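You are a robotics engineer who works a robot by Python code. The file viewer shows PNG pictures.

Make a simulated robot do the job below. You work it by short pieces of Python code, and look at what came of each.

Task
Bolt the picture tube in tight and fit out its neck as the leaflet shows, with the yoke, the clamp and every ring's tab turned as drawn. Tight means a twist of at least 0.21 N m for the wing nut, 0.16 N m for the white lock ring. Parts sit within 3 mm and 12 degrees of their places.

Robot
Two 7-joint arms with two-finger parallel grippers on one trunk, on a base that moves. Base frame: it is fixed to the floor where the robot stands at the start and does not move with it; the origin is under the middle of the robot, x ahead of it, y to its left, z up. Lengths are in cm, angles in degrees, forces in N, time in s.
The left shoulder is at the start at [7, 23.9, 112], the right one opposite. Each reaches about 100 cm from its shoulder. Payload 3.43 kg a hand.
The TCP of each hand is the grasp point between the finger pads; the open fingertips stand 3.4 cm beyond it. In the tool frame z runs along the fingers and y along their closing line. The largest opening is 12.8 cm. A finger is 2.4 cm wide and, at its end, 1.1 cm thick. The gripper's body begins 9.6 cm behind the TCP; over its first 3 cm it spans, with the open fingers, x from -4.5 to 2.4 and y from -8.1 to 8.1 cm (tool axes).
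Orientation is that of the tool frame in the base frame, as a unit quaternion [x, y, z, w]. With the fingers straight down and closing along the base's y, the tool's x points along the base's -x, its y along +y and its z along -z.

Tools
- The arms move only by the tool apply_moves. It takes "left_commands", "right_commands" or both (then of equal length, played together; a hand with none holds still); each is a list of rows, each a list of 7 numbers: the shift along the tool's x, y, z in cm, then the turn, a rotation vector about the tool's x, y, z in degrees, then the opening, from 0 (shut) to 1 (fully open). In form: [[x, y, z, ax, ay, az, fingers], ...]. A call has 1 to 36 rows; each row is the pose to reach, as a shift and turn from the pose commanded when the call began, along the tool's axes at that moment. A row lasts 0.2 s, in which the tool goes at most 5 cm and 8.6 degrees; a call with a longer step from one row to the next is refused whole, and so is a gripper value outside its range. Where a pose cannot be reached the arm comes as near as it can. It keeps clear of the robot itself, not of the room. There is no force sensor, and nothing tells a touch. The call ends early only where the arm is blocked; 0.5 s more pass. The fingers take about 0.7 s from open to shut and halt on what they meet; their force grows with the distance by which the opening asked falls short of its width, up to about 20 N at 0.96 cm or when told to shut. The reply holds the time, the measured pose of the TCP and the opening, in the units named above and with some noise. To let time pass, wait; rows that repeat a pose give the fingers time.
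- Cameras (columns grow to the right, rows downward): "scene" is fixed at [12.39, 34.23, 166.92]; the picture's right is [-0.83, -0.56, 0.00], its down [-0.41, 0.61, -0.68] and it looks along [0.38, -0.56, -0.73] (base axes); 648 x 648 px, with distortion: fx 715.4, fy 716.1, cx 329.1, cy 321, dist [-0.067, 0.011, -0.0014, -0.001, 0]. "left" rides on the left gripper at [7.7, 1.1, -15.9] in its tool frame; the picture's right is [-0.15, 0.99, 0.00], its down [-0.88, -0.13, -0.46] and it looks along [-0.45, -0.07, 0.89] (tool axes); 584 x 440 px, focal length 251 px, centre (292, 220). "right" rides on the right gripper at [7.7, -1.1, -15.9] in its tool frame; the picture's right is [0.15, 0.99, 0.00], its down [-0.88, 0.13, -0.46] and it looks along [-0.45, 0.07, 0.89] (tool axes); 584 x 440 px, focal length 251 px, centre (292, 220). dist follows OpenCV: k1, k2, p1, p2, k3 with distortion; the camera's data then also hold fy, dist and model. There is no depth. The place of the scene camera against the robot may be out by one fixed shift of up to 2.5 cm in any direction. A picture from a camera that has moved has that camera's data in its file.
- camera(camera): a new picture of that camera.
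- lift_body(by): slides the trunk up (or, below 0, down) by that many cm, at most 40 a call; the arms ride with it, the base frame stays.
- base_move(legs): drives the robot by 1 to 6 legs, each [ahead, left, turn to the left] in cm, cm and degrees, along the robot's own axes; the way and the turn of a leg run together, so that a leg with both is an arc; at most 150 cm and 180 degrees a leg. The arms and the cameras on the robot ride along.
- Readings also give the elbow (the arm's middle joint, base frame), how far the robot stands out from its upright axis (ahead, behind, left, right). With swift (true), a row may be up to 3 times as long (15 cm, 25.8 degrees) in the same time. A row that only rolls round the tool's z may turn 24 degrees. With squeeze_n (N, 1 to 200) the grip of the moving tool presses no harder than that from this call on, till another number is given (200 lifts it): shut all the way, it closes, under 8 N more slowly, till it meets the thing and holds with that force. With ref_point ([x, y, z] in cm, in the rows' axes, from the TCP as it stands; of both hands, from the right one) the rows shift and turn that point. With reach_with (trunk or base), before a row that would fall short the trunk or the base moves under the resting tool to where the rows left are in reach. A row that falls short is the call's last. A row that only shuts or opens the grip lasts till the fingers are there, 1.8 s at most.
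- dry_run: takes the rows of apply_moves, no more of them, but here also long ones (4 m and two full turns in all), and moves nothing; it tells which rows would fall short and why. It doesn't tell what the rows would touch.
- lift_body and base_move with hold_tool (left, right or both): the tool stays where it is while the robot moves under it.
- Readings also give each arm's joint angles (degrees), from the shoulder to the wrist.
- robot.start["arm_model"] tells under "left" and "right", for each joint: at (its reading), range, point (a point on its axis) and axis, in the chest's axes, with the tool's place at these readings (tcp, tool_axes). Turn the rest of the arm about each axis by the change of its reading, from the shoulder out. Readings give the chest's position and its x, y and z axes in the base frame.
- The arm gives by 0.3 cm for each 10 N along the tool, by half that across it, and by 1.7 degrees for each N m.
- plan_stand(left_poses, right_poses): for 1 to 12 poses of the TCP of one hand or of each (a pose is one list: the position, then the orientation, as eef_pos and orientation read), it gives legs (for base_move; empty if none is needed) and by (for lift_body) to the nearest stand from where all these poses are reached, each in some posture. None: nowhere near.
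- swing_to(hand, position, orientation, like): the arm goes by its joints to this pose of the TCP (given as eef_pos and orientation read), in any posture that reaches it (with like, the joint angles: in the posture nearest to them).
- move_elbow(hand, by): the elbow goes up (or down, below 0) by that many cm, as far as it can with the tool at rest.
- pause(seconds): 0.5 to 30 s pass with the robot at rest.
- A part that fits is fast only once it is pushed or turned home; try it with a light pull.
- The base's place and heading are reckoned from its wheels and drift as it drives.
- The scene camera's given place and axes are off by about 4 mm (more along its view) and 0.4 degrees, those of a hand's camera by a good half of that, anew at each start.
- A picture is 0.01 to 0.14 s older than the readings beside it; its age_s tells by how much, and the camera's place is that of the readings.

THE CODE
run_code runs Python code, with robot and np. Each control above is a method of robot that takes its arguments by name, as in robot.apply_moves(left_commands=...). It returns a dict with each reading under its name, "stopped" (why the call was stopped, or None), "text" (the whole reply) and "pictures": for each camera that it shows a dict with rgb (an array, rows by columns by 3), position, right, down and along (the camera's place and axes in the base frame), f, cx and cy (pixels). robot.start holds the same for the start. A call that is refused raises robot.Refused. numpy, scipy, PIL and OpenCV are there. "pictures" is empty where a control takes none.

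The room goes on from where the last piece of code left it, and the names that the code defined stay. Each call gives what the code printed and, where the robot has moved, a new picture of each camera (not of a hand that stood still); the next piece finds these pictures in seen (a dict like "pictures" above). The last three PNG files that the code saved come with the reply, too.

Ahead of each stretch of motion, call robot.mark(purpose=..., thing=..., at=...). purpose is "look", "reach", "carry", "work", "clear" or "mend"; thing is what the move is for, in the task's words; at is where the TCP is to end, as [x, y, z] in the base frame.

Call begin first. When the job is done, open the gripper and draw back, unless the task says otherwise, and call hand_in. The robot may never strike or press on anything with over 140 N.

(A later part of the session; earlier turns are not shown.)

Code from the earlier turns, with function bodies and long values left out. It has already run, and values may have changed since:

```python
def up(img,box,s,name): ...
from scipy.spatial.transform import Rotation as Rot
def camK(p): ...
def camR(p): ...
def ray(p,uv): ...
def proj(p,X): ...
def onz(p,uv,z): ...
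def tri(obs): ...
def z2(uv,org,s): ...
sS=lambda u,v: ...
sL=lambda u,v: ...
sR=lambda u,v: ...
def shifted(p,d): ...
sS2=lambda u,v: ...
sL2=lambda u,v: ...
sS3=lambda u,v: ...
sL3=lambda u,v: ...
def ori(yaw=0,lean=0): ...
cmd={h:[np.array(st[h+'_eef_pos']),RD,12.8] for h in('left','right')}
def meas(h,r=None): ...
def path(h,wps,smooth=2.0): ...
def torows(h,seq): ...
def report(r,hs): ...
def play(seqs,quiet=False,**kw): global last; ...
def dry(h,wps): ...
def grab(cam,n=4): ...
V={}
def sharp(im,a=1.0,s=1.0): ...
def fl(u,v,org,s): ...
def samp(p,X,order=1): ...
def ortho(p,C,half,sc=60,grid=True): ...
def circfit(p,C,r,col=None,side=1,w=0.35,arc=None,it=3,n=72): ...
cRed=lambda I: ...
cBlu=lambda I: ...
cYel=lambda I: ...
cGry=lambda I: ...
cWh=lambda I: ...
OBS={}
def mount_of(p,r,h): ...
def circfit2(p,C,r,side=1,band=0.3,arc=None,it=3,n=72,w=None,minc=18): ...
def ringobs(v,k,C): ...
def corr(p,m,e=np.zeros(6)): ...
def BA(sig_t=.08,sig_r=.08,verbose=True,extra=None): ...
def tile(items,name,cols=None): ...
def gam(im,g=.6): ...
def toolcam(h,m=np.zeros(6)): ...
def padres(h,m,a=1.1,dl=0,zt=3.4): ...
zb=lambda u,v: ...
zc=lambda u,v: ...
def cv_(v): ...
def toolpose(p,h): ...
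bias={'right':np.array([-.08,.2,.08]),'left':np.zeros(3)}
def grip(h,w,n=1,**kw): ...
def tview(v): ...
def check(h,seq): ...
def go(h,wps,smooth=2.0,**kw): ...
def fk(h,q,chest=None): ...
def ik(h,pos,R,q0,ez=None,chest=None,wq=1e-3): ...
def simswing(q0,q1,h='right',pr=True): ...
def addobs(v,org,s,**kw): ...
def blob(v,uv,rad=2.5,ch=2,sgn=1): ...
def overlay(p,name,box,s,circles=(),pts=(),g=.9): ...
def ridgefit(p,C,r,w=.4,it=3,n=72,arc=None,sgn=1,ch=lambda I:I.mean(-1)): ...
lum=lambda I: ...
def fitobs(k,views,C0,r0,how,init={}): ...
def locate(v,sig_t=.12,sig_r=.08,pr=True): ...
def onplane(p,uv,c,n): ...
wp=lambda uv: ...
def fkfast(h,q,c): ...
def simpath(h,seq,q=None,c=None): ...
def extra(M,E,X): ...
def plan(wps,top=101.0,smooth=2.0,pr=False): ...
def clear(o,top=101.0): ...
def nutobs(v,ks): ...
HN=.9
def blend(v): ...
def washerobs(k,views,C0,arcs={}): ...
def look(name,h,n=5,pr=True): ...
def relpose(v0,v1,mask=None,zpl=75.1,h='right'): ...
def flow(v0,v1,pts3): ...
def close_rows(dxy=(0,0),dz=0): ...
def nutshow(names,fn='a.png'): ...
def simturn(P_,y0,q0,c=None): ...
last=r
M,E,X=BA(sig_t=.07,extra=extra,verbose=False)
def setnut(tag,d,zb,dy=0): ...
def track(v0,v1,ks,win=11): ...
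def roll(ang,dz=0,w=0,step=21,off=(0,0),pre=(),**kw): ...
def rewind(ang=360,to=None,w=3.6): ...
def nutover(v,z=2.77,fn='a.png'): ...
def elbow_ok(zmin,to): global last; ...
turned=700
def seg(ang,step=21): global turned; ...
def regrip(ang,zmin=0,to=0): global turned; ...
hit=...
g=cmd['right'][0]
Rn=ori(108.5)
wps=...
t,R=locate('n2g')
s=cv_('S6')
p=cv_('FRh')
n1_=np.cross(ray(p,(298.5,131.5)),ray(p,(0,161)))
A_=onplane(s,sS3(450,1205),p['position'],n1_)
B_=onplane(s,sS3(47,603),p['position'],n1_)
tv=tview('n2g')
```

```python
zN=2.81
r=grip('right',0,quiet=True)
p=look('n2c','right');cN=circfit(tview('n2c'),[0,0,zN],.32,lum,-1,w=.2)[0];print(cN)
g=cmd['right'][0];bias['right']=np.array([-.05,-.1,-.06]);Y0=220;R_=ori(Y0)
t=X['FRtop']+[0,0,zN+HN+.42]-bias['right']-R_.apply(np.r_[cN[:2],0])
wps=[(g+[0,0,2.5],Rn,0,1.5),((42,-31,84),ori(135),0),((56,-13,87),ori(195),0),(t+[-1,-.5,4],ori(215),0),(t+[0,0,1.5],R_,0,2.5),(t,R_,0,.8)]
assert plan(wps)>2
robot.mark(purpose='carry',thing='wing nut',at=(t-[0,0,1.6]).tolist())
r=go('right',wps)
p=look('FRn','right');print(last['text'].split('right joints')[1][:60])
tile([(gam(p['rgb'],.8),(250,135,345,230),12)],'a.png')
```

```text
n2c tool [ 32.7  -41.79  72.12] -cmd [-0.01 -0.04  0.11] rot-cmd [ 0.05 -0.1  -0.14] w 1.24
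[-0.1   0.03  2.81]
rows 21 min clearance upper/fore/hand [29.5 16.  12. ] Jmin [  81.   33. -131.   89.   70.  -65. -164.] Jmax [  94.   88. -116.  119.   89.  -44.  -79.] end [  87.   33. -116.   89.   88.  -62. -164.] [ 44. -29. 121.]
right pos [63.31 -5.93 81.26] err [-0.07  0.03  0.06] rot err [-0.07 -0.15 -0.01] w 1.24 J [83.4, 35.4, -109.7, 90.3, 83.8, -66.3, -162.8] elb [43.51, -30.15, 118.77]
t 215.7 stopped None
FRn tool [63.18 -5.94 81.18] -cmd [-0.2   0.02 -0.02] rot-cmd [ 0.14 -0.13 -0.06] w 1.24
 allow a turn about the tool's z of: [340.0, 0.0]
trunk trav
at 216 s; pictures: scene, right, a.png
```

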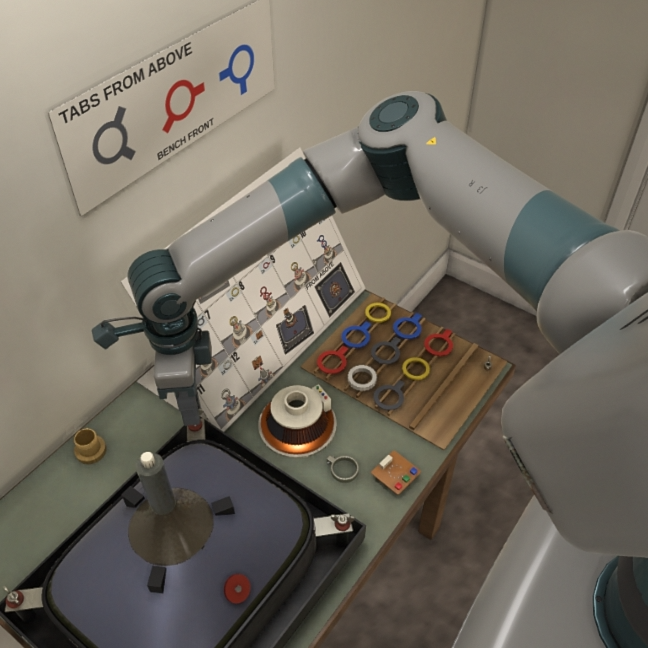

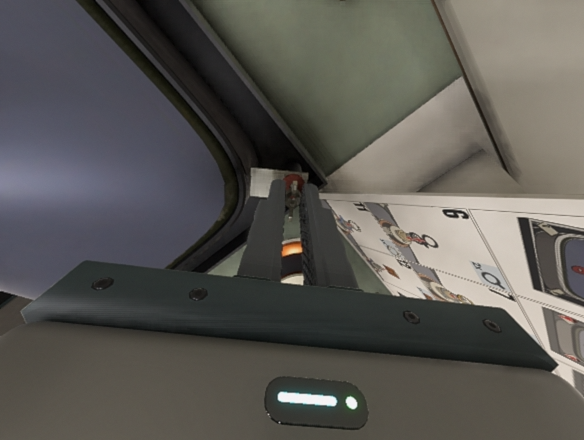

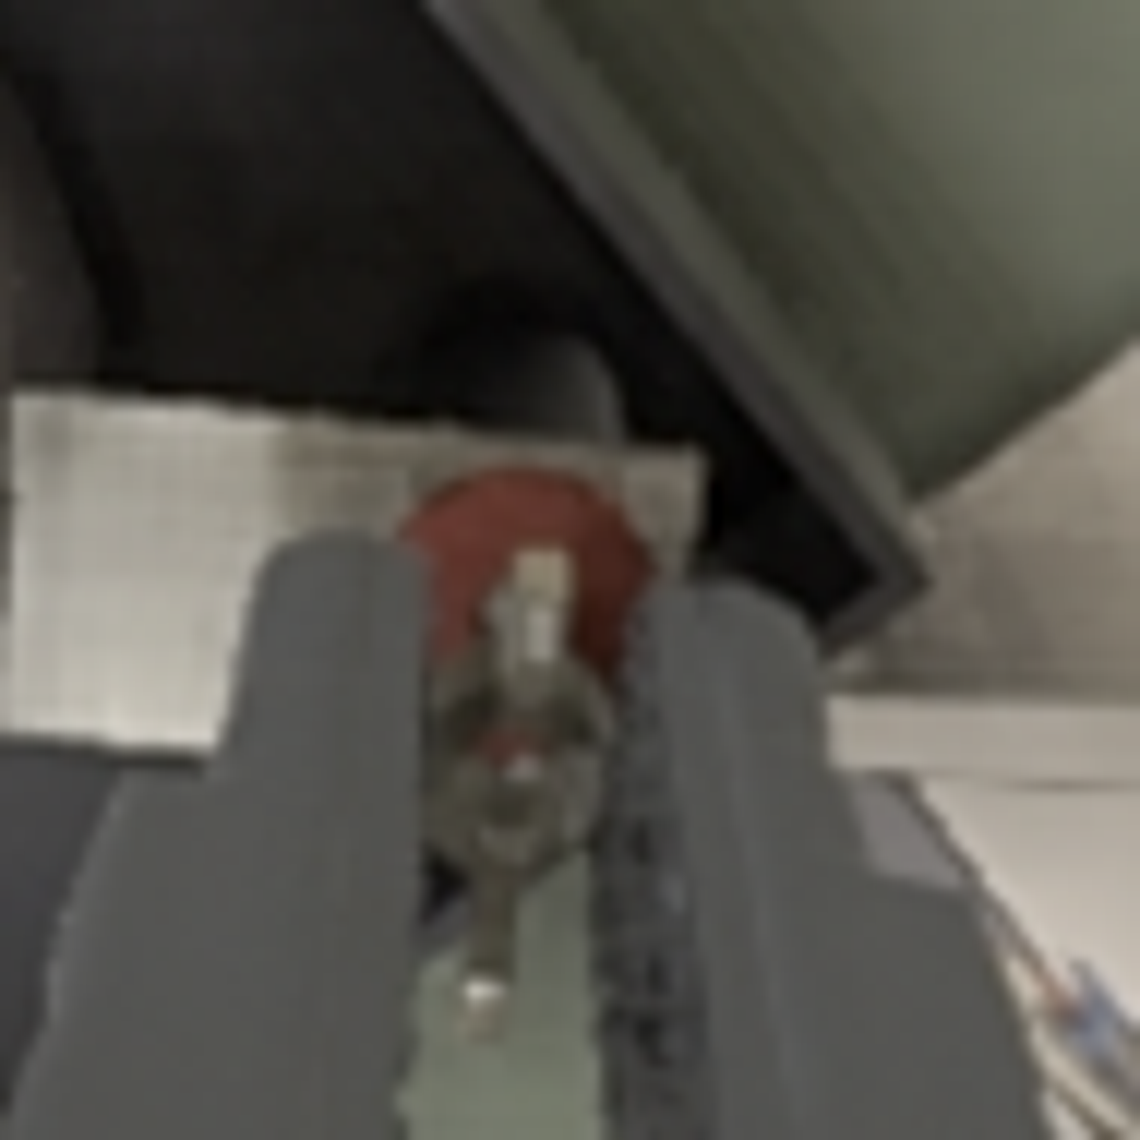

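```python
import inspect
addobs('FRn',(250,135),12,FRb=(708,449))
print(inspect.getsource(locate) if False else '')
try:
    res=locate('FRn')
    print(res)
except Exception as e:
    print('err',e)
print([ (k,np.round(X[k],2)) for k in X if k.startswith('FR')])
print(cmd['right'][0], cN, HN)
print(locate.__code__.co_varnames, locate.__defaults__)
```

```text
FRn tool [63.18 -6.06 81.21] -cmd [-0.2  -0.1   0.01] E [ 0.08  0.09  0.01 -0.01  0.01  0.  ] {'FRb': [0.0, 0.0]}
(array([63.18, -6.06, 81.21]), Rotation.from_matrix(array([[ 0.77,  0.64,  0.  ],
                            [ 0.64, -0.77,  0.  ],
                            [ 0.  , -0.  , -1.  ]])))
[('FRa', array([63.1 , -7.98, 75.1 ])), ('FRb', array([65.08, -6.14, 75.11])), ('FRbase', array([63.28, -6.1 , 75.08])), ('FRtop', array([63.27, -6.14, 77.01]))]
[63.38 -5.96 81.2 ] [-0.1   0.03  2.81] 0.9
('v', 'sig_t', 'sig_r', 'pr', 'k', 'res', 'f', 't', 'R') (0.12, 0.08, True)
at 216 s; pictures: none, as the robot has not moved
```

```python
t,R=res
ax=t+R.apply(np.array(cN)+[0,0,HN])
print('nut bottom',ax,'stud',X['FRtop'],'offset',X['FRtop']-ax)
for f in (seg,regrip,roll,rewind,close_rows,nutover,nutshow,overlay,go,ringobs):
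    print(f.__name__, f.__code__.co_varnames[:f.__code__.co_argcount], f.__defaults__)
print([k for k in OBS if 'FRn' in str(k)][:5] if isinstance(OBS,dict) else [o for o in OBS if 'FRn' in str(o)])
tile([(V['FRn']['rgb'],(250,135,350,215),10)],'a.png')
```

```text
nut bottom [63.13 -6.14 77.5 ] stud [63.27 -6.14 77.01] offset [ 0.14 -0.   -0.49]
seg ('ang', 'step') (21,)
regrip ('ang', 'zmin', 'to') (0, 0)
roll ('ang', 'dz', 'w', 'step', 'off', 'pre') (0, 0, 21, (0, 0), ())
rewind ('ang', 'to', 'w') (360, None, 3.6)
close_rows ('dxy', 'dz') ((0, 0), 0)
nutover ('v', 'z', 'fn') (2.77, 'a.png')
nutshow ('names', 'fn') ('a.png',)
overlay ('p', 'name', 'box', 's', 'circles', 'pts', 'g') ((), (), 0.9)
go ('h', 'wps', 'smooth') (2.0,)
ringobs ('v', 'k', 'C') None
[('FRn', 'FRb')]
at 216 s; pictures: a.png
```

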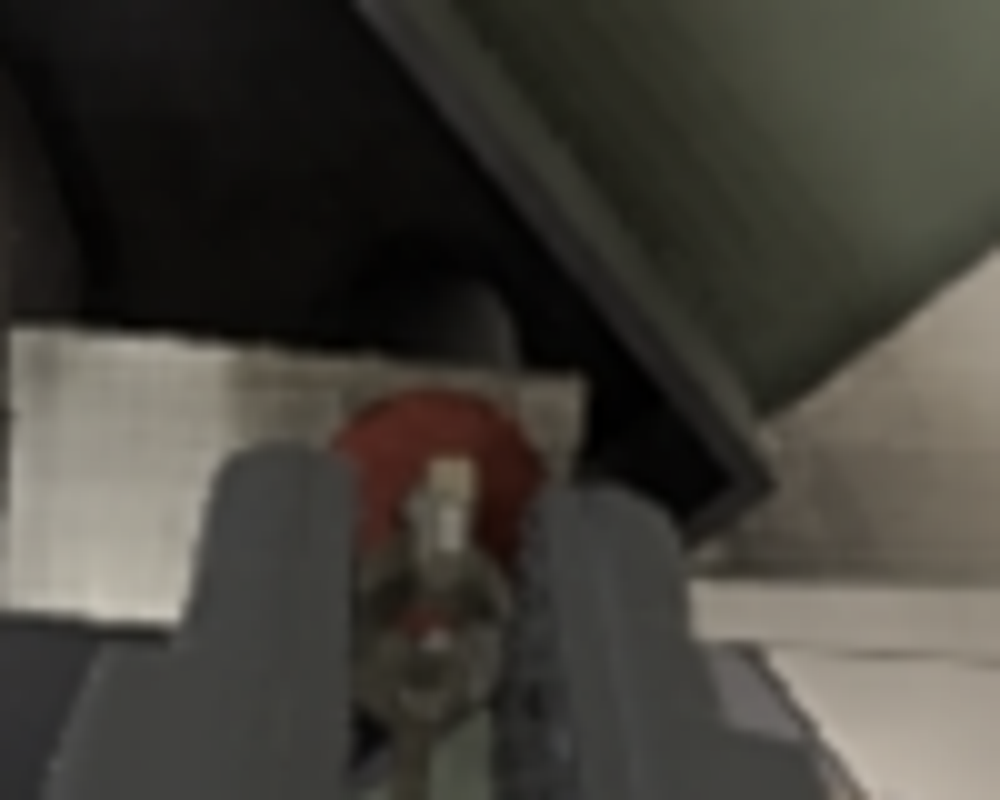

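```python
p=cv_('FRn')
print(type(p), list(p.keys()) if isinstance(p,dict) else '')
for k in ['FRtop','FRbase','FRa','FRb']:
    print(k,(np.array(proj(p,X[k]))-[250,135])*10)
print([k for k in X])
print(np.round((np.array(proj(p,ax))-[250,135])*10))
th=np.linspace(0,2*np.pi,13)
for r in (1.2,):
    print([np.round((np.array(proj(p,X['FRbase']+[r*np.cos(a),r*np.sin(a),0.2]))-[250,135])*10) for a in th])
```

```text
<class 'dict'> ['position', 'right', 'down', 'along', 'f', 'cx', 'cy', 'age_s', 'rgb', 'bl']
FRtop [433.25 574.24]
FRbase [428.9  494.83]
FRa [548.76 652.5 ]
FRb [585.66 369.87]
['FLa', 'FLb', 'FLbase', 'FLc', 'FLd', 'FLtop', 'FRa', 'FRb', 'FRbase', 'FRtop', 'NLa', 'NLb', 'NLbase', 'NLtop', 'NRa', 'NRb', 'NRbase', 'NRc', 'NRd', 'NRtop', 'NRw', 'bluA', 'bluB', 'boardc', 'btop', 'clamp', 'dot0', 'dot1', 'dot2', 'dot3', 'dot4', 'dot5', 'dot6', 'dot7', 'dot8', 'gryA', 'gryB', 'n1', 'n1wingL', 'n1wingR', 'n2', 'n2wingL', 'n2wingR', 'n3', 'n3wingL', 'n3wingR', 'n4', 'n4wingL', 'n4wingR', 'ntop', 'railc', 'railc2', 'redA', 'redB', 'w1', 'w1top', 'w2', 'w3', 'w3top', 'w4', 'wedge1a', 'wedge1b', 'wedge3', 'ycol', 'yelA', 'yelB', 'FLw']
[420. 606.]
[array([531., 416.]), array([473., 378.]), array([402., 374.]), array([339., 405.]), array([301., 461.]), array([298., 528.]), array([330., 586.]), array([387., 621.]), array([455., 625.]), array([516., 596.]), array([555., 542.]), array([561., 476.]), array([531., 416.])]
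at 216 s; pictures: none, as the robot has not moved
```

```python
robot.mark(purpose='carry',thing='wing nut',at=[63.5,-5.96,79.5])
P=cmd['right'][0]+[0.15,0.0,-0.35]
go('right',[(P,cmd['right'][1],0,1)])
look('FRn2','right',4)
tile([(V['FRn2']['rgb'],(250,135,350,215),10)],'a.png')
print(toolpose(V['FRn2'],'right'))
```

```text
right pos [63.58 -6.02 80.93] err [ 0.05 -0.06  0.08] rot err [ 0.04 -0.11 -0.01] w 1.24 J [83.1, 35.2, -109.7, 89.4, 83.8, -66.1, -163.4] elb [43.44, -29.88, 118.67]
t 216.6 stopped None
FRn2 tool [63.47 -6.11 80.91] -cmd [-0.06 -0.15  0.06] rot-cmd [ 0.09 -0.09  0.01] w 1.24
(array([63.73, -5.93, 81.31]), Rotation.from_matrix(array([[ 0.77,  0.64, -0.  ],
                            [ 0.64, -0.77,  0.  ],
                            [ 0.  , -0.  , -1.  ]])))
at 217 s; pictures: scene, right, a.png
```

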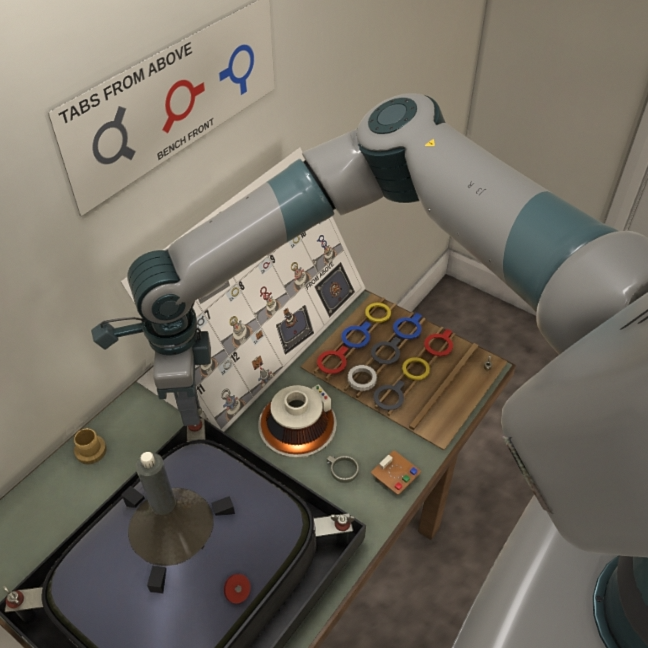

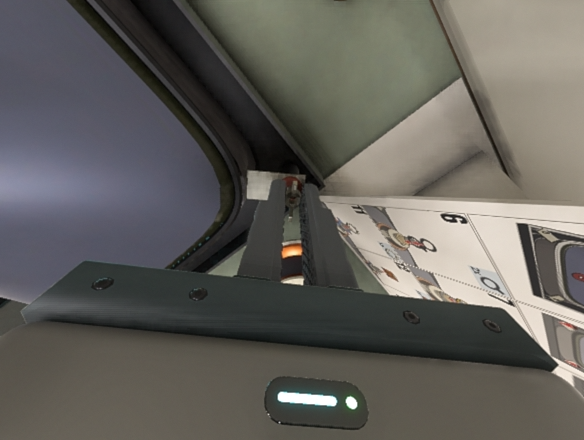

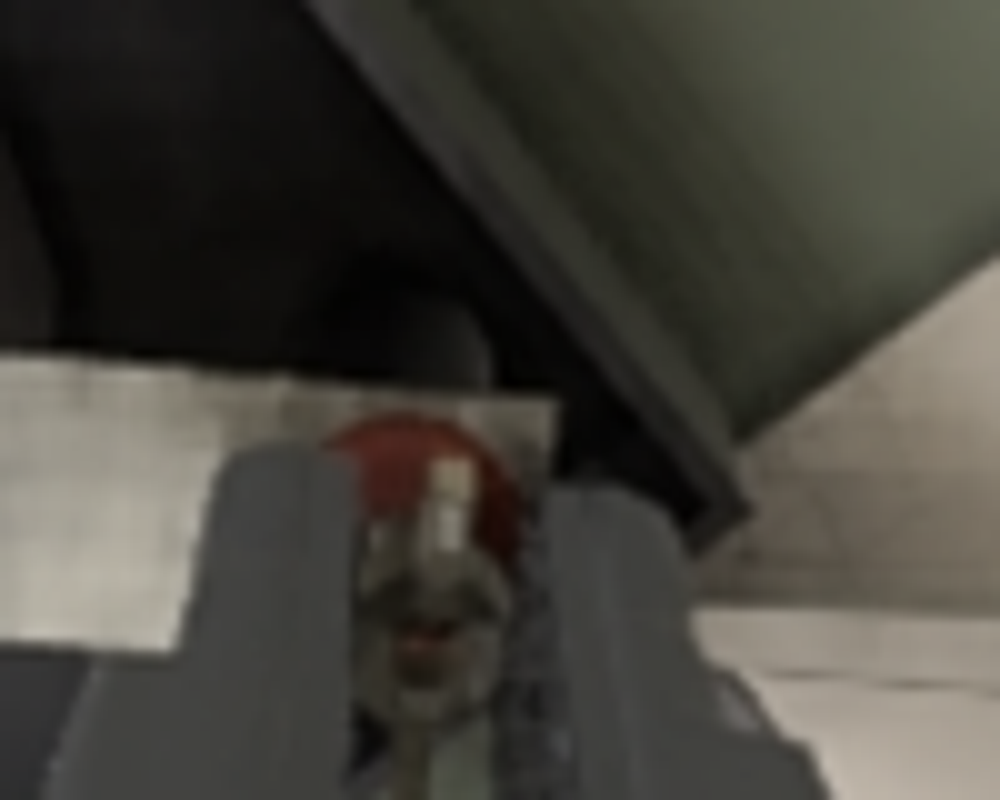

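```python
addobs('FRn2',(250,135),10,FRb=(559,398))
t,R=locate('FRn2')
ax=t+R.apply(np.array(cN)+[0,0,HN])
print('nut bottom',ax,'offset',X['FRtop']-ax)
```

```text
FRn2 tool [63.48 -6.16 80.92] -cmd [-0.05 -0.2   0.07] E [ 0.04  0.02  0.   -0.    0.01  0.  ] {'FRb': [0.0, 0.0]}
nut bottom [63.43 -6.23 77.21] offset [-0.16  0.09 -0.2 ]
at 217 s; pictures: none, as the robot has not moved
```

```python
P=cmd['right'][0]+[-0.11,0.06,-0.12]
go('right',[(P,cmd['right'][1],0,1)])
look('FRn3','right',4)
tile([(V['FRn3']['rgb'],(250,135,350,215),10)],'a.png')
```

```text
right pos [63.33 -5.84 80.74] err [-0.09  0.06  0.01] rot err [-0.07 -0.15 -0.01] w 1.24 J [82.9, 35.2, -109.7, 89.6, 83.6, -66.0, -163.0] elb [43.11, -30.07, 118.44]
t 217.6 stopped None
FRn3 tool [63.25 -5.88 80.71] -cmd [-0.17  0.01 -0.02] rot-cmd [ 0.06 -0.12 -0.12] w 1.24
at 218 s; pictures: scene, a.png
```

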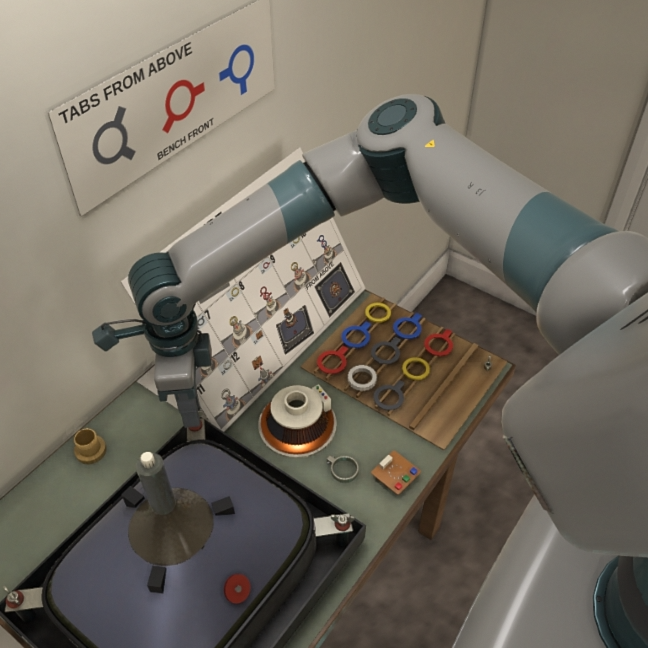

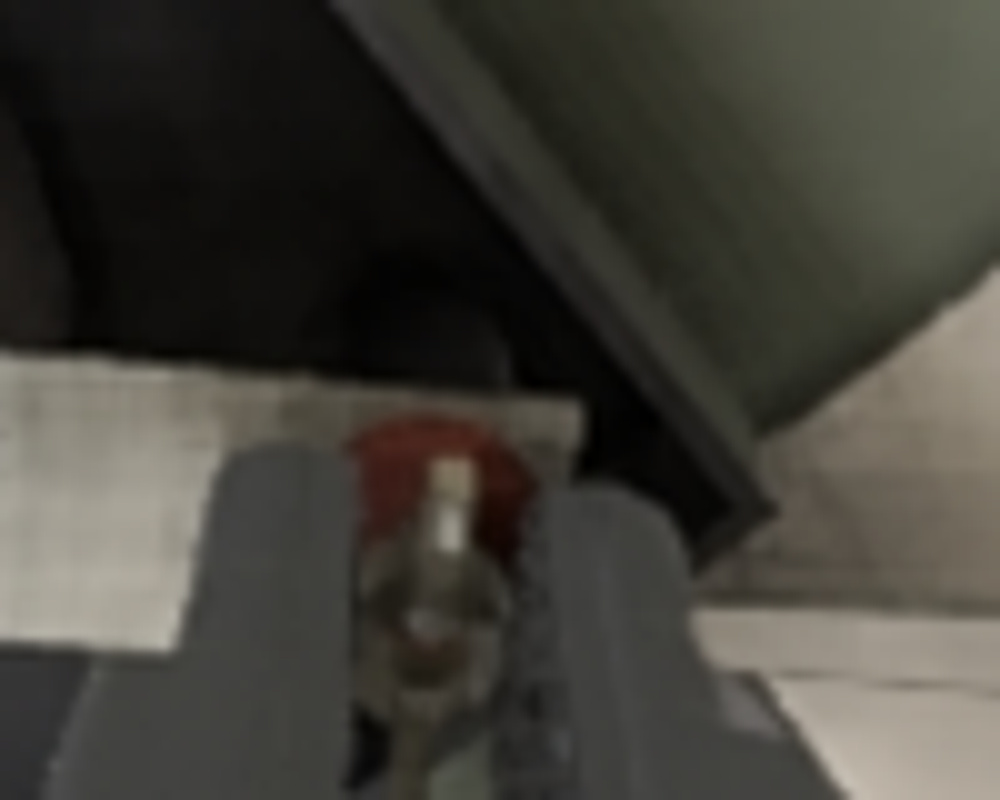

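```python
addobs('FRn3',(250,135),10,FRb=(586,399))
t,R=locate('FRn3')
ax=t+R.apply(np.array(cN)+[0,0,HN])
print('nut bottom',ax,'offset',X['FRtop']-ax)
```

```text
FRn3 tool [63.28 -6.03 80.75] -cmd [-0.14 -0.13  0.02] E [ 0.12  0.09  0.01 -0.01  0.01  0.  ] {'FRb': [0.0, 0.0]}
nut bottom [63.23 -6.11 77.04] offset [ 0.04 -0.03 -0.03]
at 218 s; pictures: none, as the robot has not moved
```

```python
P=cmd['right'][0].copy(); P[2]=79.5
go('right',[(P,cmd['right'][1],0,0.35)])
look('FRn4','right',3)
tile([(V['FRn4']['rgb'],(250,135,350,215),10)],'a.png')
```

```text
right pos [63.28 -5.94 79.55] err [-0.14 -0.04  0.05] rot err [-0.11 -0.04 -0.01] w 1.25 J [81.9, 34.8, -109.8, 88.6, 83.0, -65.4, -163.3] elb [43.23, -29.64, 117.68]
t 218.8 stopped None
FRn4 tool [63.28 -5.98 79.6 ] -cmd [-0.14 -0.08  0.1 ] rot-cmd [-0.03 -0.09  0.06] w 1.25
at 219 s; pictures: scene, right, a.png
```

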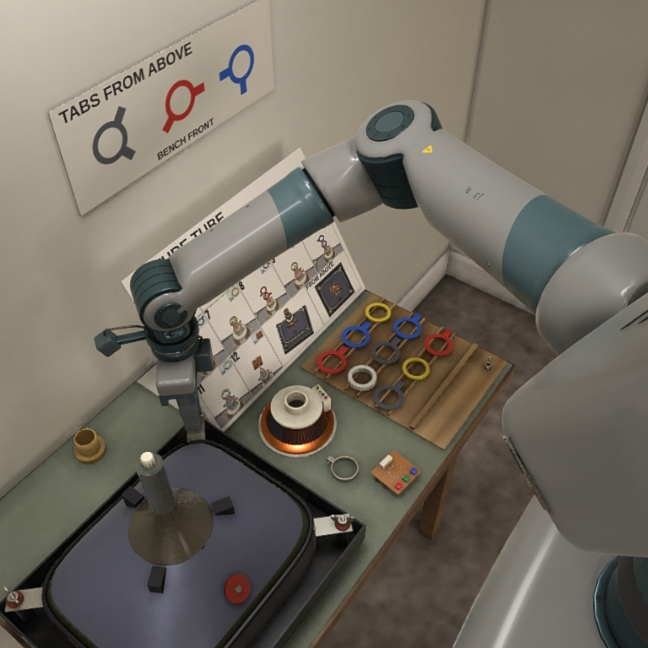

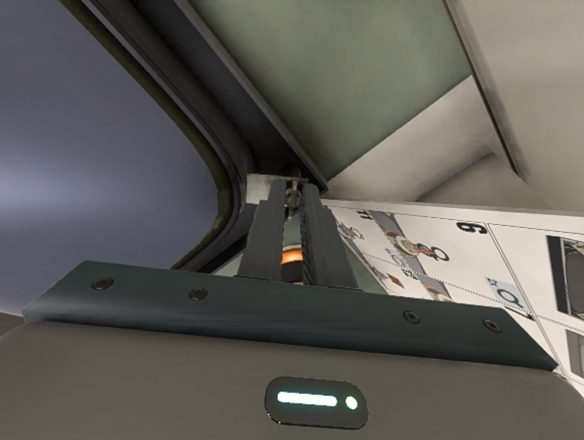

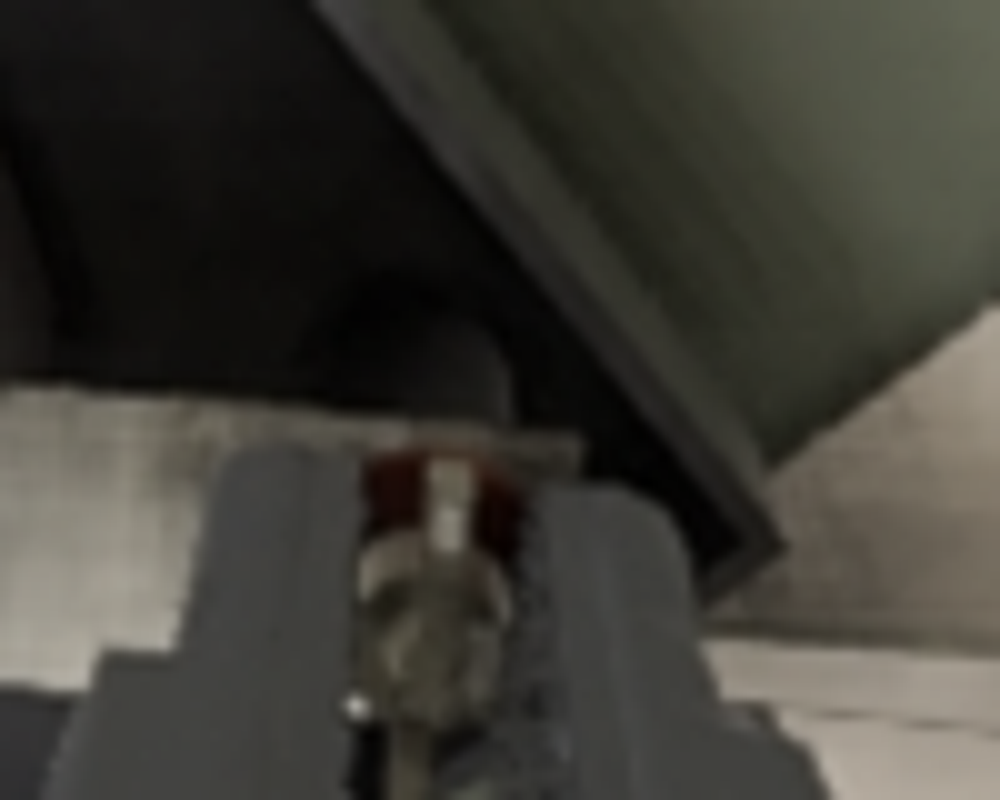

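```python
robot.mark(purpose='work',thing='wing nut',at=[63.4,-5.9,79.3])
rows=roll(338,.03,off=cN)
print(type(rows))
```

```text
roll 338 pos [63.25 -5.92 79.52] err [-0.13 -0.04  0.05] rot err [-0.16  0.04  0.01] w 1.24 J3,7 -88.7 171.7 elb z 111.08 None
<class 'dict'>
at 223 s; pictures: scene, right
```

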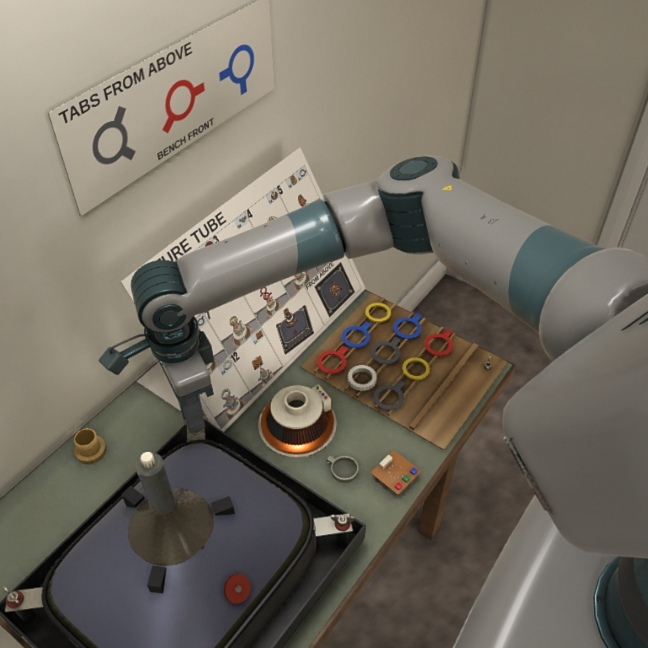

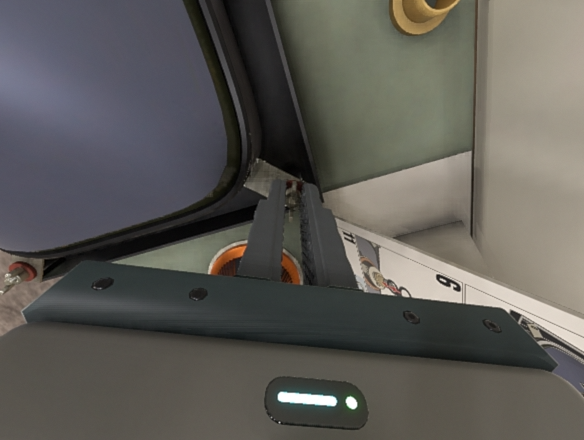

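```python
P0=cmd['right'][0].copy()
axis=P0+cmd['right'][1].apply([cN[0],cN[1],0])
print('axis cmd',axis)
go('right',[(P0+[0,0,0.5],cmd['right'][1],0,0.5)])
look('FRp','right',2)
tile([(V['FRp']['rgb'],(250,135,350,215),10)],'a.png')
```

```text
axis cmd [63.36 -5.98 79.47]
right pos [63.26 -5.92 79.52] err [-0.12 -0.04 -0.45] rot err [-0.16  0.04  0.01] w 1.24 J [68.9, 36.5, -88.6, 88.8, 72.8, -78.6, 171.9] elb [40.72, -30.72, 110.96]
t 223.6 stopped None
FRp tool [63.14 -5.97 79.47] -cmd [-0.24 -0.09 -0.5 ] rot-cmd [-0.12  0.13 -0.02] w 1.24
at 224 s; pictures: scene, a.png
```

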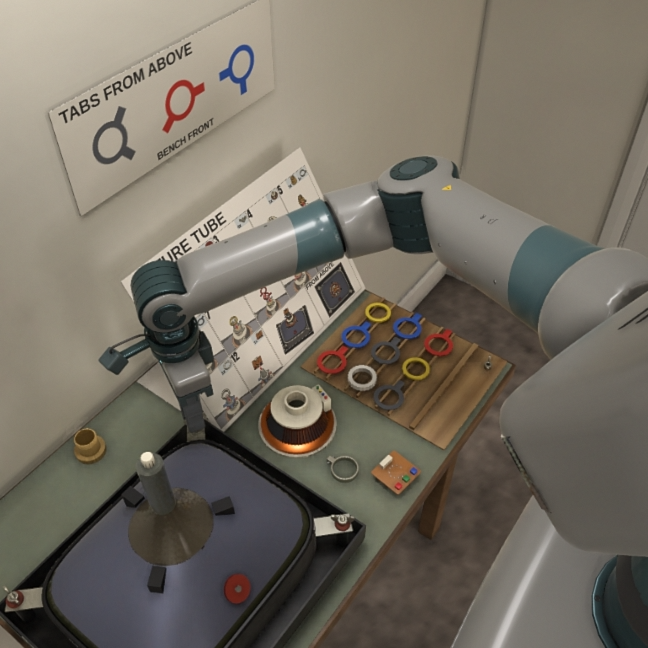

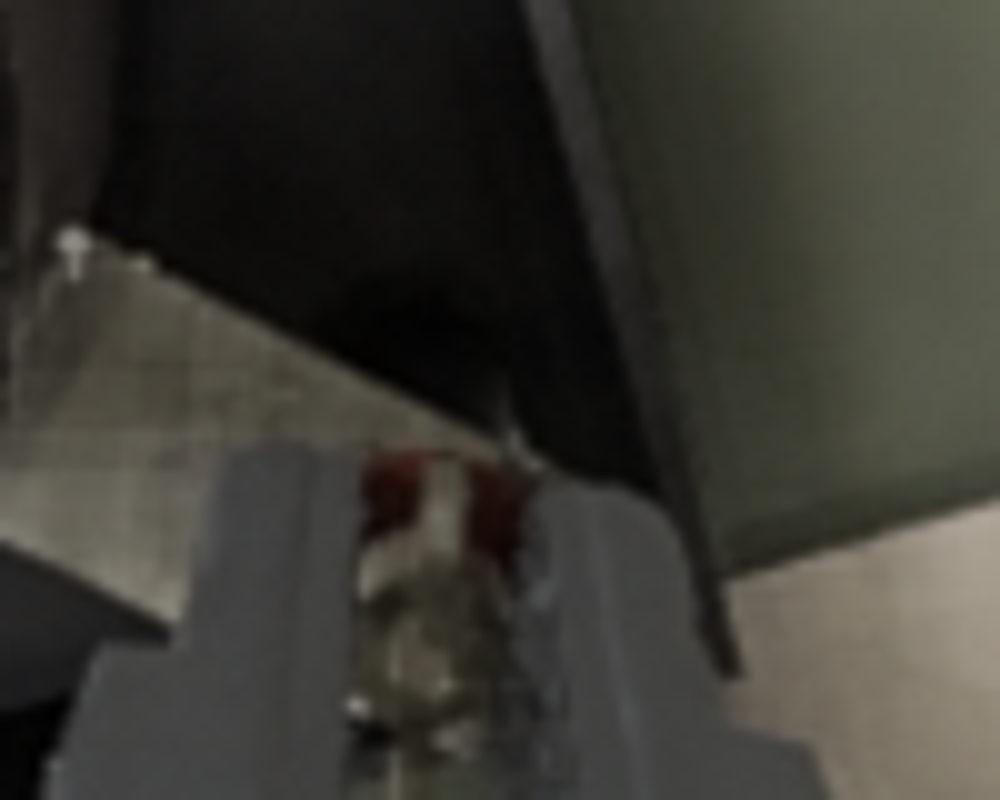

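```python
import dis
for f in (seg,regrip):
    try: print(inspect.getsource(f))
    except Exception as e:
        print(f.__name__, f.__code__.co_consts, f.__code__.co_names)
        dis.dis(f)
```

```text
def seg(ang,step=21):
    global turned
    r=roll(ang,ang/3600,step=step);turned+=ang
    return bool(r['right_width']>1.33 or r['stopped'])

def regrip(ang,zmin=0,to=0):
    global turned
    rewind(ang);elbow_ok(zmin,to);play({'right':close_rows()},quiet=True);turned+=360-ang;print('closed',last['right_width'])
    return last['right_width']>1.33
at 224 s; pictures: none, as the robot has not moved
```

```python
rewind(338,to=(63.36,-5.98,79.47))
play({'right':close_rows()},quiet=True)
turned=360
print('closed',last['right_width'])
for i in range(3):
    if seg(336): break
    if regrip(336): break
    print('turned',turned)
print('turned',turned)
```

```text
rewind 338 pos [63.38 -6.17 79.45] err [ 0.02 -0.19 -0.02] w 3.54 J3,7 -110.4 -163.1 elb z 117.94 None
closed 1.2
roll 336 pos [63.34 -5.94 79.35] err [-0.02  0.04 -0.03] rot err [-0.16  0.04 -0.24] w 1.2 J3,7 -88.8 169.8 elb z 110.96 None
rewind 336 pos [63.18 -6.11 79.28] err [-0.18 -0.13 -0.1 ] w 3.6 J3,7 -110.8 -163.4 elb z 118.12 None
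closed 1.22
turned 720
roll 336 pos [63.3  -5.95 79.25] err [-0.06  0.03 -0.03] rot err [-0.12  0.19 -0.24] w 1.22 J3,7 -89.8 169.9 elb z 111.27 None
rewind 336 pos [63.33 -5.96 79.21] err [-0.03  0.02 -0.07] w 3.6 J3,7 -110.5 -163.0 elb z 117.71 None
closed 1.16
turned 1080
roll 336 pos [63.35 -5.97 79.16] err [-0.01  0.01 -0.03] rot err [ 0.19  0.12 -0.24] w 1.16 J3,7 -90.2 169.8 elb z 110.97 None
rewind 336 pos [63.39 -5.97 79.17] err [ 0.03  0.01 -0.02] w 3.61 J3,7 -110.6 -163.2 elb z 117.5 None
closed 1.2
turned 1440
turned 1440
at 255 s; pictures: scene, right
```

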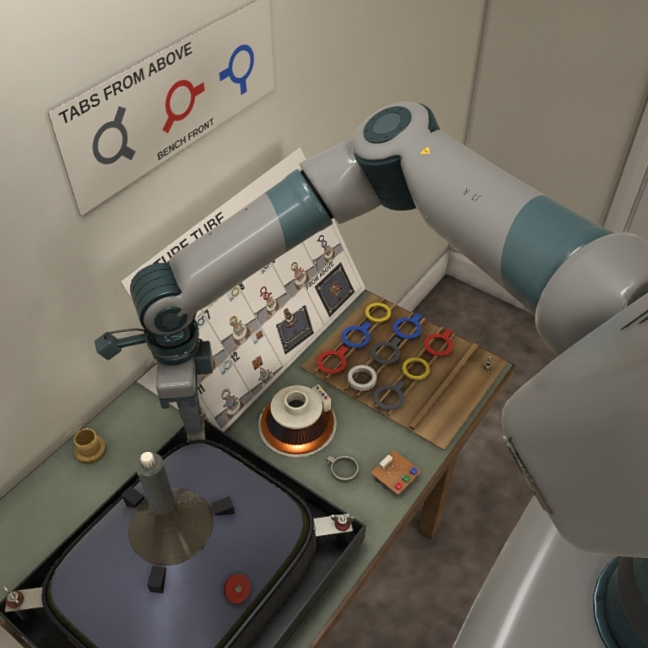

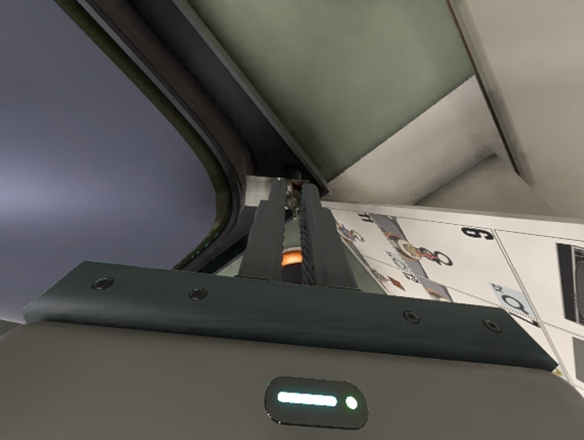

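```python
def rz():
    Rm=Rot.from_quat(last['right_orientation']) if 'right_orientation' in last else None
    return Rm
print([k for k in last.keys()])
seg(40,step=14)
print(turned)
```

```text
['stopped', 'text', 'clock', 'left_eef_pos', 'left_orientation', 'left_width', 'left_joint angles', 'left_elbow', 'right_eef_pos', 'right_orientation', 'right_width', 'right_joint angles', 'right_elbow', "right joints allow a turn about the tool's z of", 'trunk travel left (down, up)', 'robot x, y, heading', 'stands out', 'chest position', 'chest axes', 'pictures']
roll 40 pos [63.45 -6.06 78.98] err [ 0.09 -0.08 -0.2 ] rot err [-0.34 -0.11  0.57] w 1.22 J3,7 -109.5 -123.8 elb z 117.44 None
1480
at 256 s; pictures: scene, right
```

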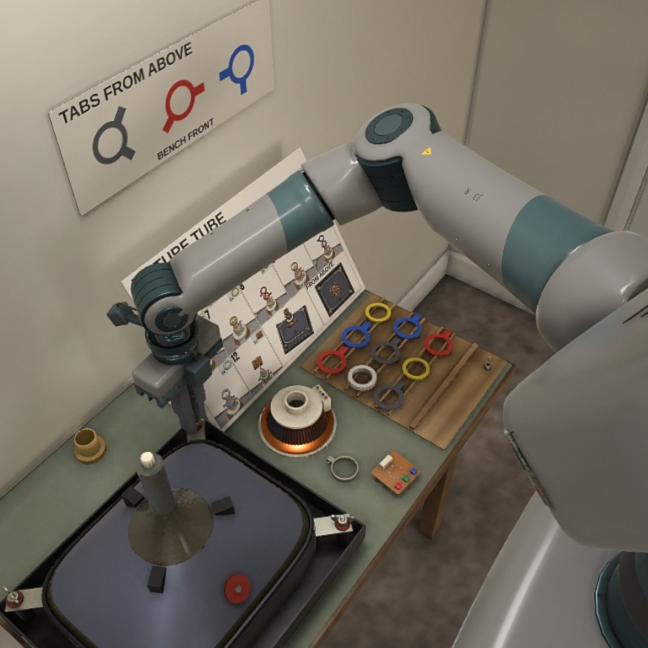

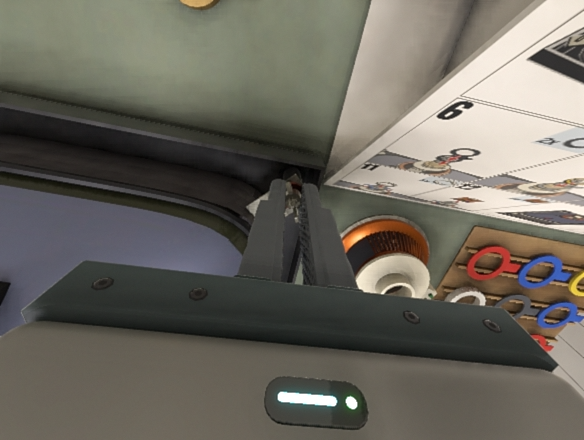

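```python
seg(15,step=8)
print(turned)
```

```text
roll 15 pos [63.45 -6.07 78.98] err [ 0.09 -0.09 -0.19] rot err [-0.47 -0.05  0.64] w 1.26 J3,7 -108.2 -109.3 elb z 116.92 None
1495
at 257 s; pictures: scene, right
```

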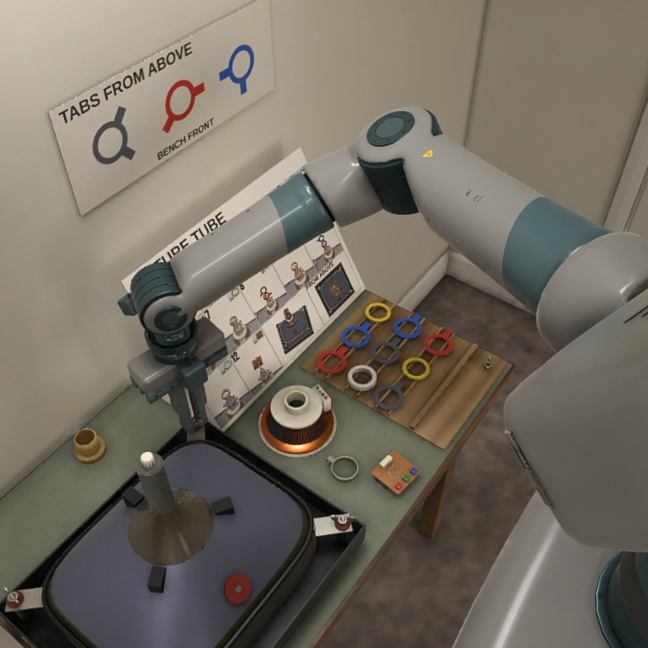

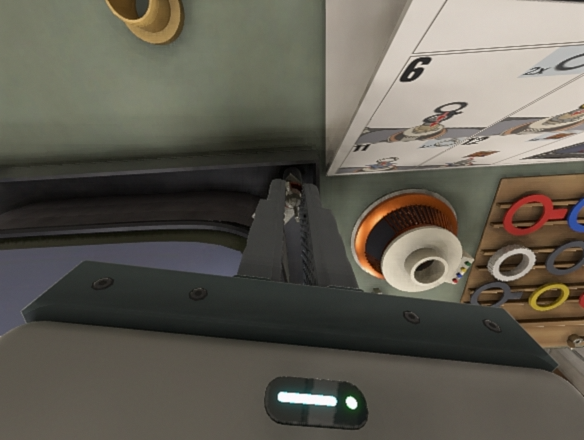

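```python
seg(10,step=5)
look('FRt','right',4)
tile([(V['FRt']['rgb'],(340,170,500,310),6)],'a.png')
```

```text
roll 10 pos [63.44 -6.08 78.98] err [ 0.08 -0.1  -0.19] rot err [-0.14 -0.09  0.99] w 1.28 J3,7 -107.3 -99.9 elb z 116.77 None
FRt tool [63.39 -6.1  79.05] -cmd [ 0.03 -0.12 -0.13] rot-cmd [-0.18 -0.09  1.04] w 1.28
at 258 s; pictures: scene, right, a.png
```

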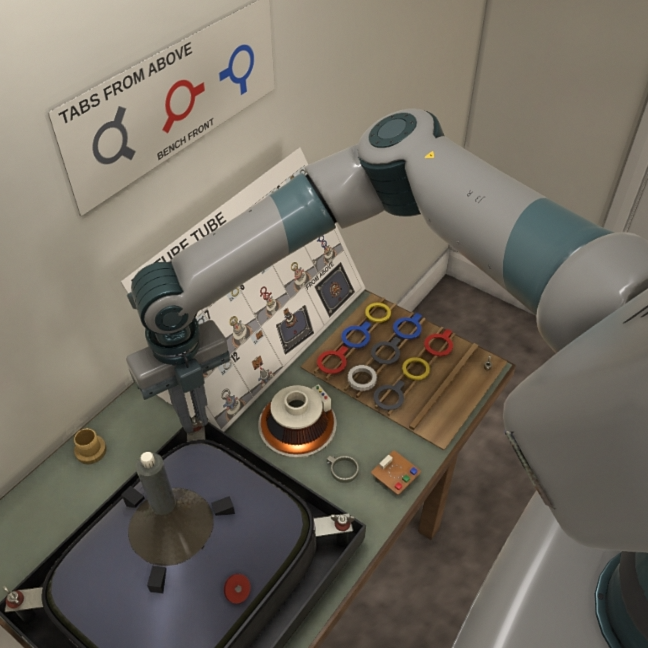

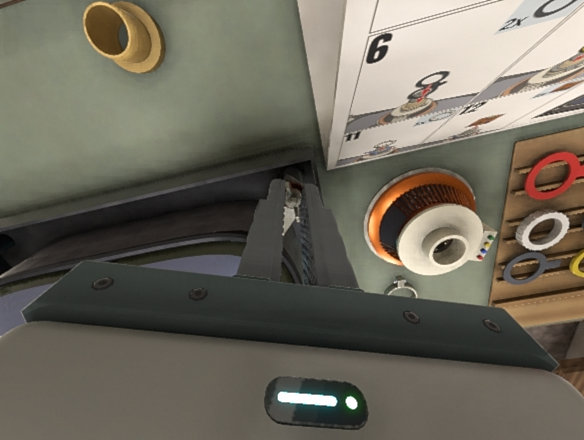

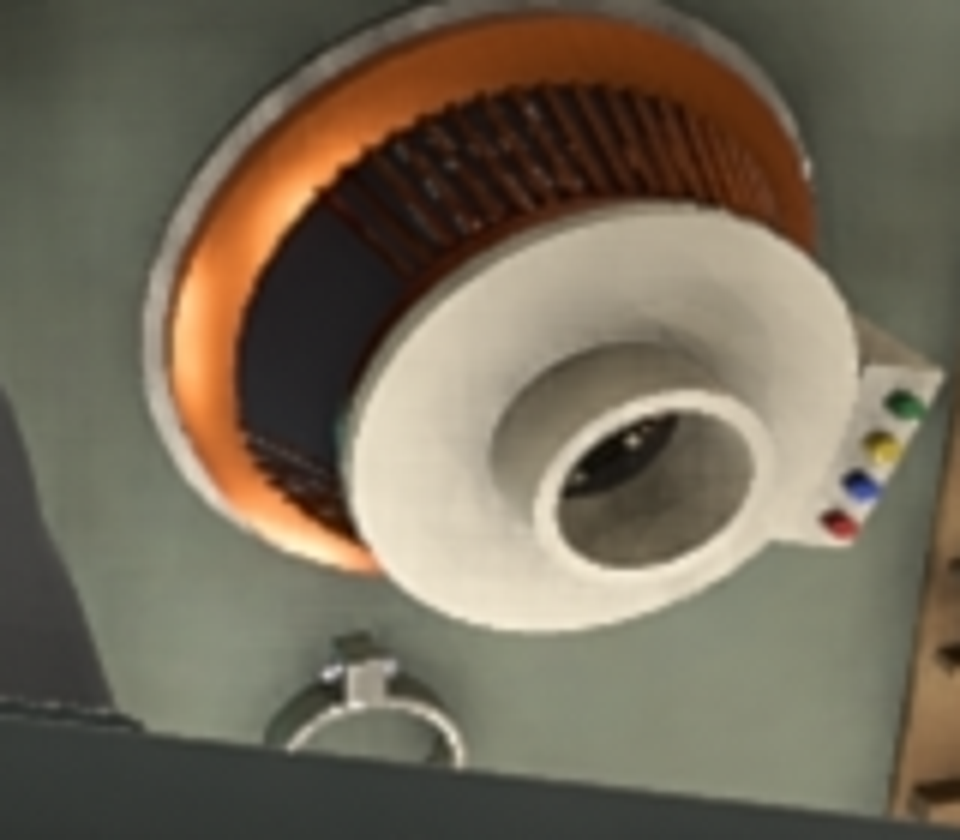

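```python
print(X['n1'],X['n1wingL'],X['n1wingR'],bias)
d=X['n1wingL']-X['n1wingR'];print(np.degrees(np.arctan2(d[1],d[0])))
yaw0=np.degrees(np.arctan2(*(-cmd['right'][1].apply([1,0,0]))[[1,0]]));print(yaw0)
P0=cmd['right'][0].copy()
tgt=np.array([X['n1'][0],X['n1'][1],75.5])-np.array(bias)*[1,1,0]
wps=[(P0+[0,0,4.0],cmd['right'][1],3.6,2.5),([55,-18,86],ori(140),3.2,4.5),([36,-42,81],ori(110),2.5,4.5),(tgt,ori(107),2.5,3)]
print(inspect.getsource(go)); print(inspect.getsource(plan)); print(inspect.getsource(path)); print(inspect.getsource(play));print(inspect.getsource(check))
```

```text
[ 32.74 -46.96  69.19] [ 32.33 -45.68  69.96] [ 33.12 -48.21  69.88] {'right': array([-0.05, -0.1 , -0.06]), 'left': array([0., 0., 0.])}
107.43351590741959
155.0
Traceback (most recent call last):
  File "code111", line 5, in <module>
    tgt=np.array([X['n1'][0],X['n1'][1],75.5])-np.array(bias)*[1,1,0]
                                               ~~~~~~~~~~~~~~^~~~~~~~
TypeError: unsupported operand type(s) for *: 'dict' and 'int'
at 258 s; pictures: none, as the robot has not moved
```

```python
P0=cmd['right'][0].copy()
tgt=np.array([X['n1'][0],X['n1'][1]+0.12,75.0])
wps=[(P0+[0,0,4.0],cmd['right'][1],3.6,2.5),([55,-18,86],ori(140),3.2,4.5),([36,-42,81],ori(110),2.5,4.5),(tgt,ori(107.4),2.5,3)]
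robot.mark(purpose='clear',thing='wing nut',at=list(P0+[0,0,4]))
grip('right',3.6)
plan(wps)
robot.mark(purpose='reach',thing='wing nut',at=[32.74,-46.85,71.95])
go('right',wps)
look('n1h','right',5)
nutshow(['n1h'])
```

```text
right pos [63.46 -6.09 79.01] err [ 0.1  -0.11 -0.16] rot err [-0.25 -0.06  0.18] w 3.59 J [79.6, 34.9, -107.3, 87.9, 81.3, -66.7, -98.9] elb [42.69, -29.69, 116.77]
t 258.6 stopped None
rows 17 min clearance upper/fore/hand [28.9 15.8 13.4] Jmin [  74.   35. -119.   87.   76.  -70. -100.] Jmax [  85.   91. -107.  114.   83.  -46.  -83.] end [  74.   91. -119.  102.   79.  -46.  -91.] [  9. -50. 122.]
right pos [ 32.77 -46.91  75.09] err [ 0.03 -0.07  0.09] rot err [-0.2  -0.28  0.17] w 2.63 J [72.4, 91.6, -116.3, 103.5, 77.5, -47.1, -90.8] elb [8.28, -50.57, 122.27]
t 263.3 stopped None
n1h tool [ 32.8  -46.94  75.02] -cmd [ 0.07 -0.1   0.02] rot-cmd [-0.19 -0.31  0.09] w 2.63
at 263 s; pictures: scene, right, a.png
```

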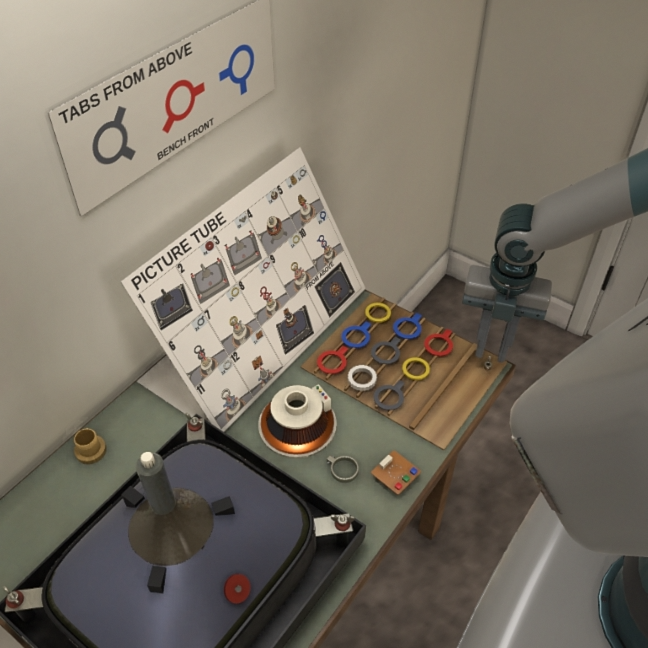

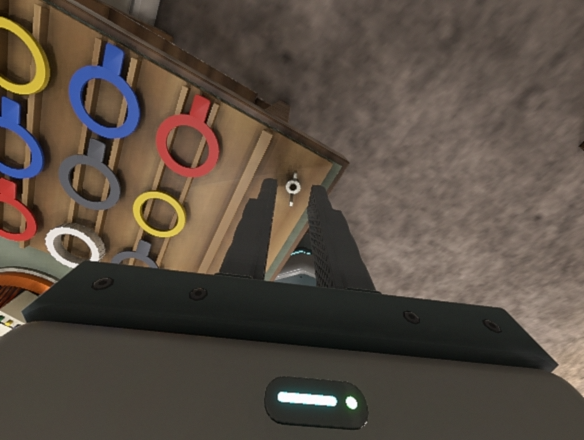

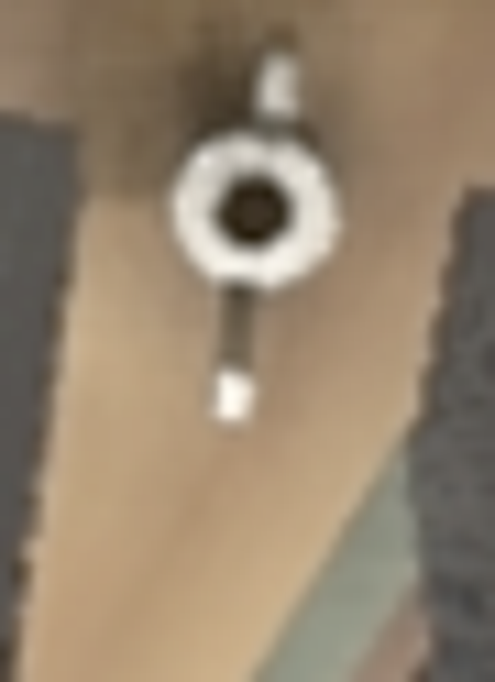

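```python
nutobs('n1h',['n1'])
for k in ['redA','bluA','yelA','gryB']:
    print(ringobs('n1h',k,onz(V['n1h'],proj(cv_('n1h'),X[k]),X[k][2])))
t,R=locate('n1h')
print('nut in tool',R.inv().apply(X['n1']-t))
p=cv_('n1h')
a=onz(p,np.array([270+232/11-.5,168+395/11-.5]),69.92);b=onz(p,np.array([270+279/11-.5,168+85/11-.5]),69.92)
print(a,b,np.degrees(np.arctan2(*(a-b)[[1,0]])))
```

```text
n1 (array([ 32.73, -46.9 ,  69.19]), np.float64(0.3259640391321508), np.float64(0.004810838432639436), np.float64(1.0))
n1h redA [ 42.31 -46.36  69.24] r 2.60 e 0.009 0.93 | [-0.01  0.  ] r 1.77 e 0.006
n1h bluA [ 49.07 -46.78  69.27] r 2.62 e 0.010 0.94 | [ 0. -0.] r 1.76 e 0.011
n1h yelA [ 43.   -39.04  69.43] r 2.41 e 0.009 1.00 | [-0.01 -0.  ] r 1.78 e 0.009
n1h gryB [ 49.41 -39.34  69.26] r 2.61 e 0.012 0.93 | [-0.01  0.  ] r 1.78 e 0.014
n1h tool [ 32.8  -46.97  75.  ] -cmd [ 0.07 -0.13  0.  ] E [ 0.01 -0.03  0.01  0.02  0.02 -0.1 ] {'bluA': [-0.1, 0.1], 'gryB': [0.0, 0.0], 'n1': [0.1, -0.2], 'redA': [-0.1, 0.1], 'yelA': [0.1, -0.1]}
nut in tool [-0.06  0.09  5.81]
[ 32.33 -45.69  69.92] [ 33.13 -48.17  69.92] 108.05852711003662
at 263 s; pictures: none, as the robot has not moved
```

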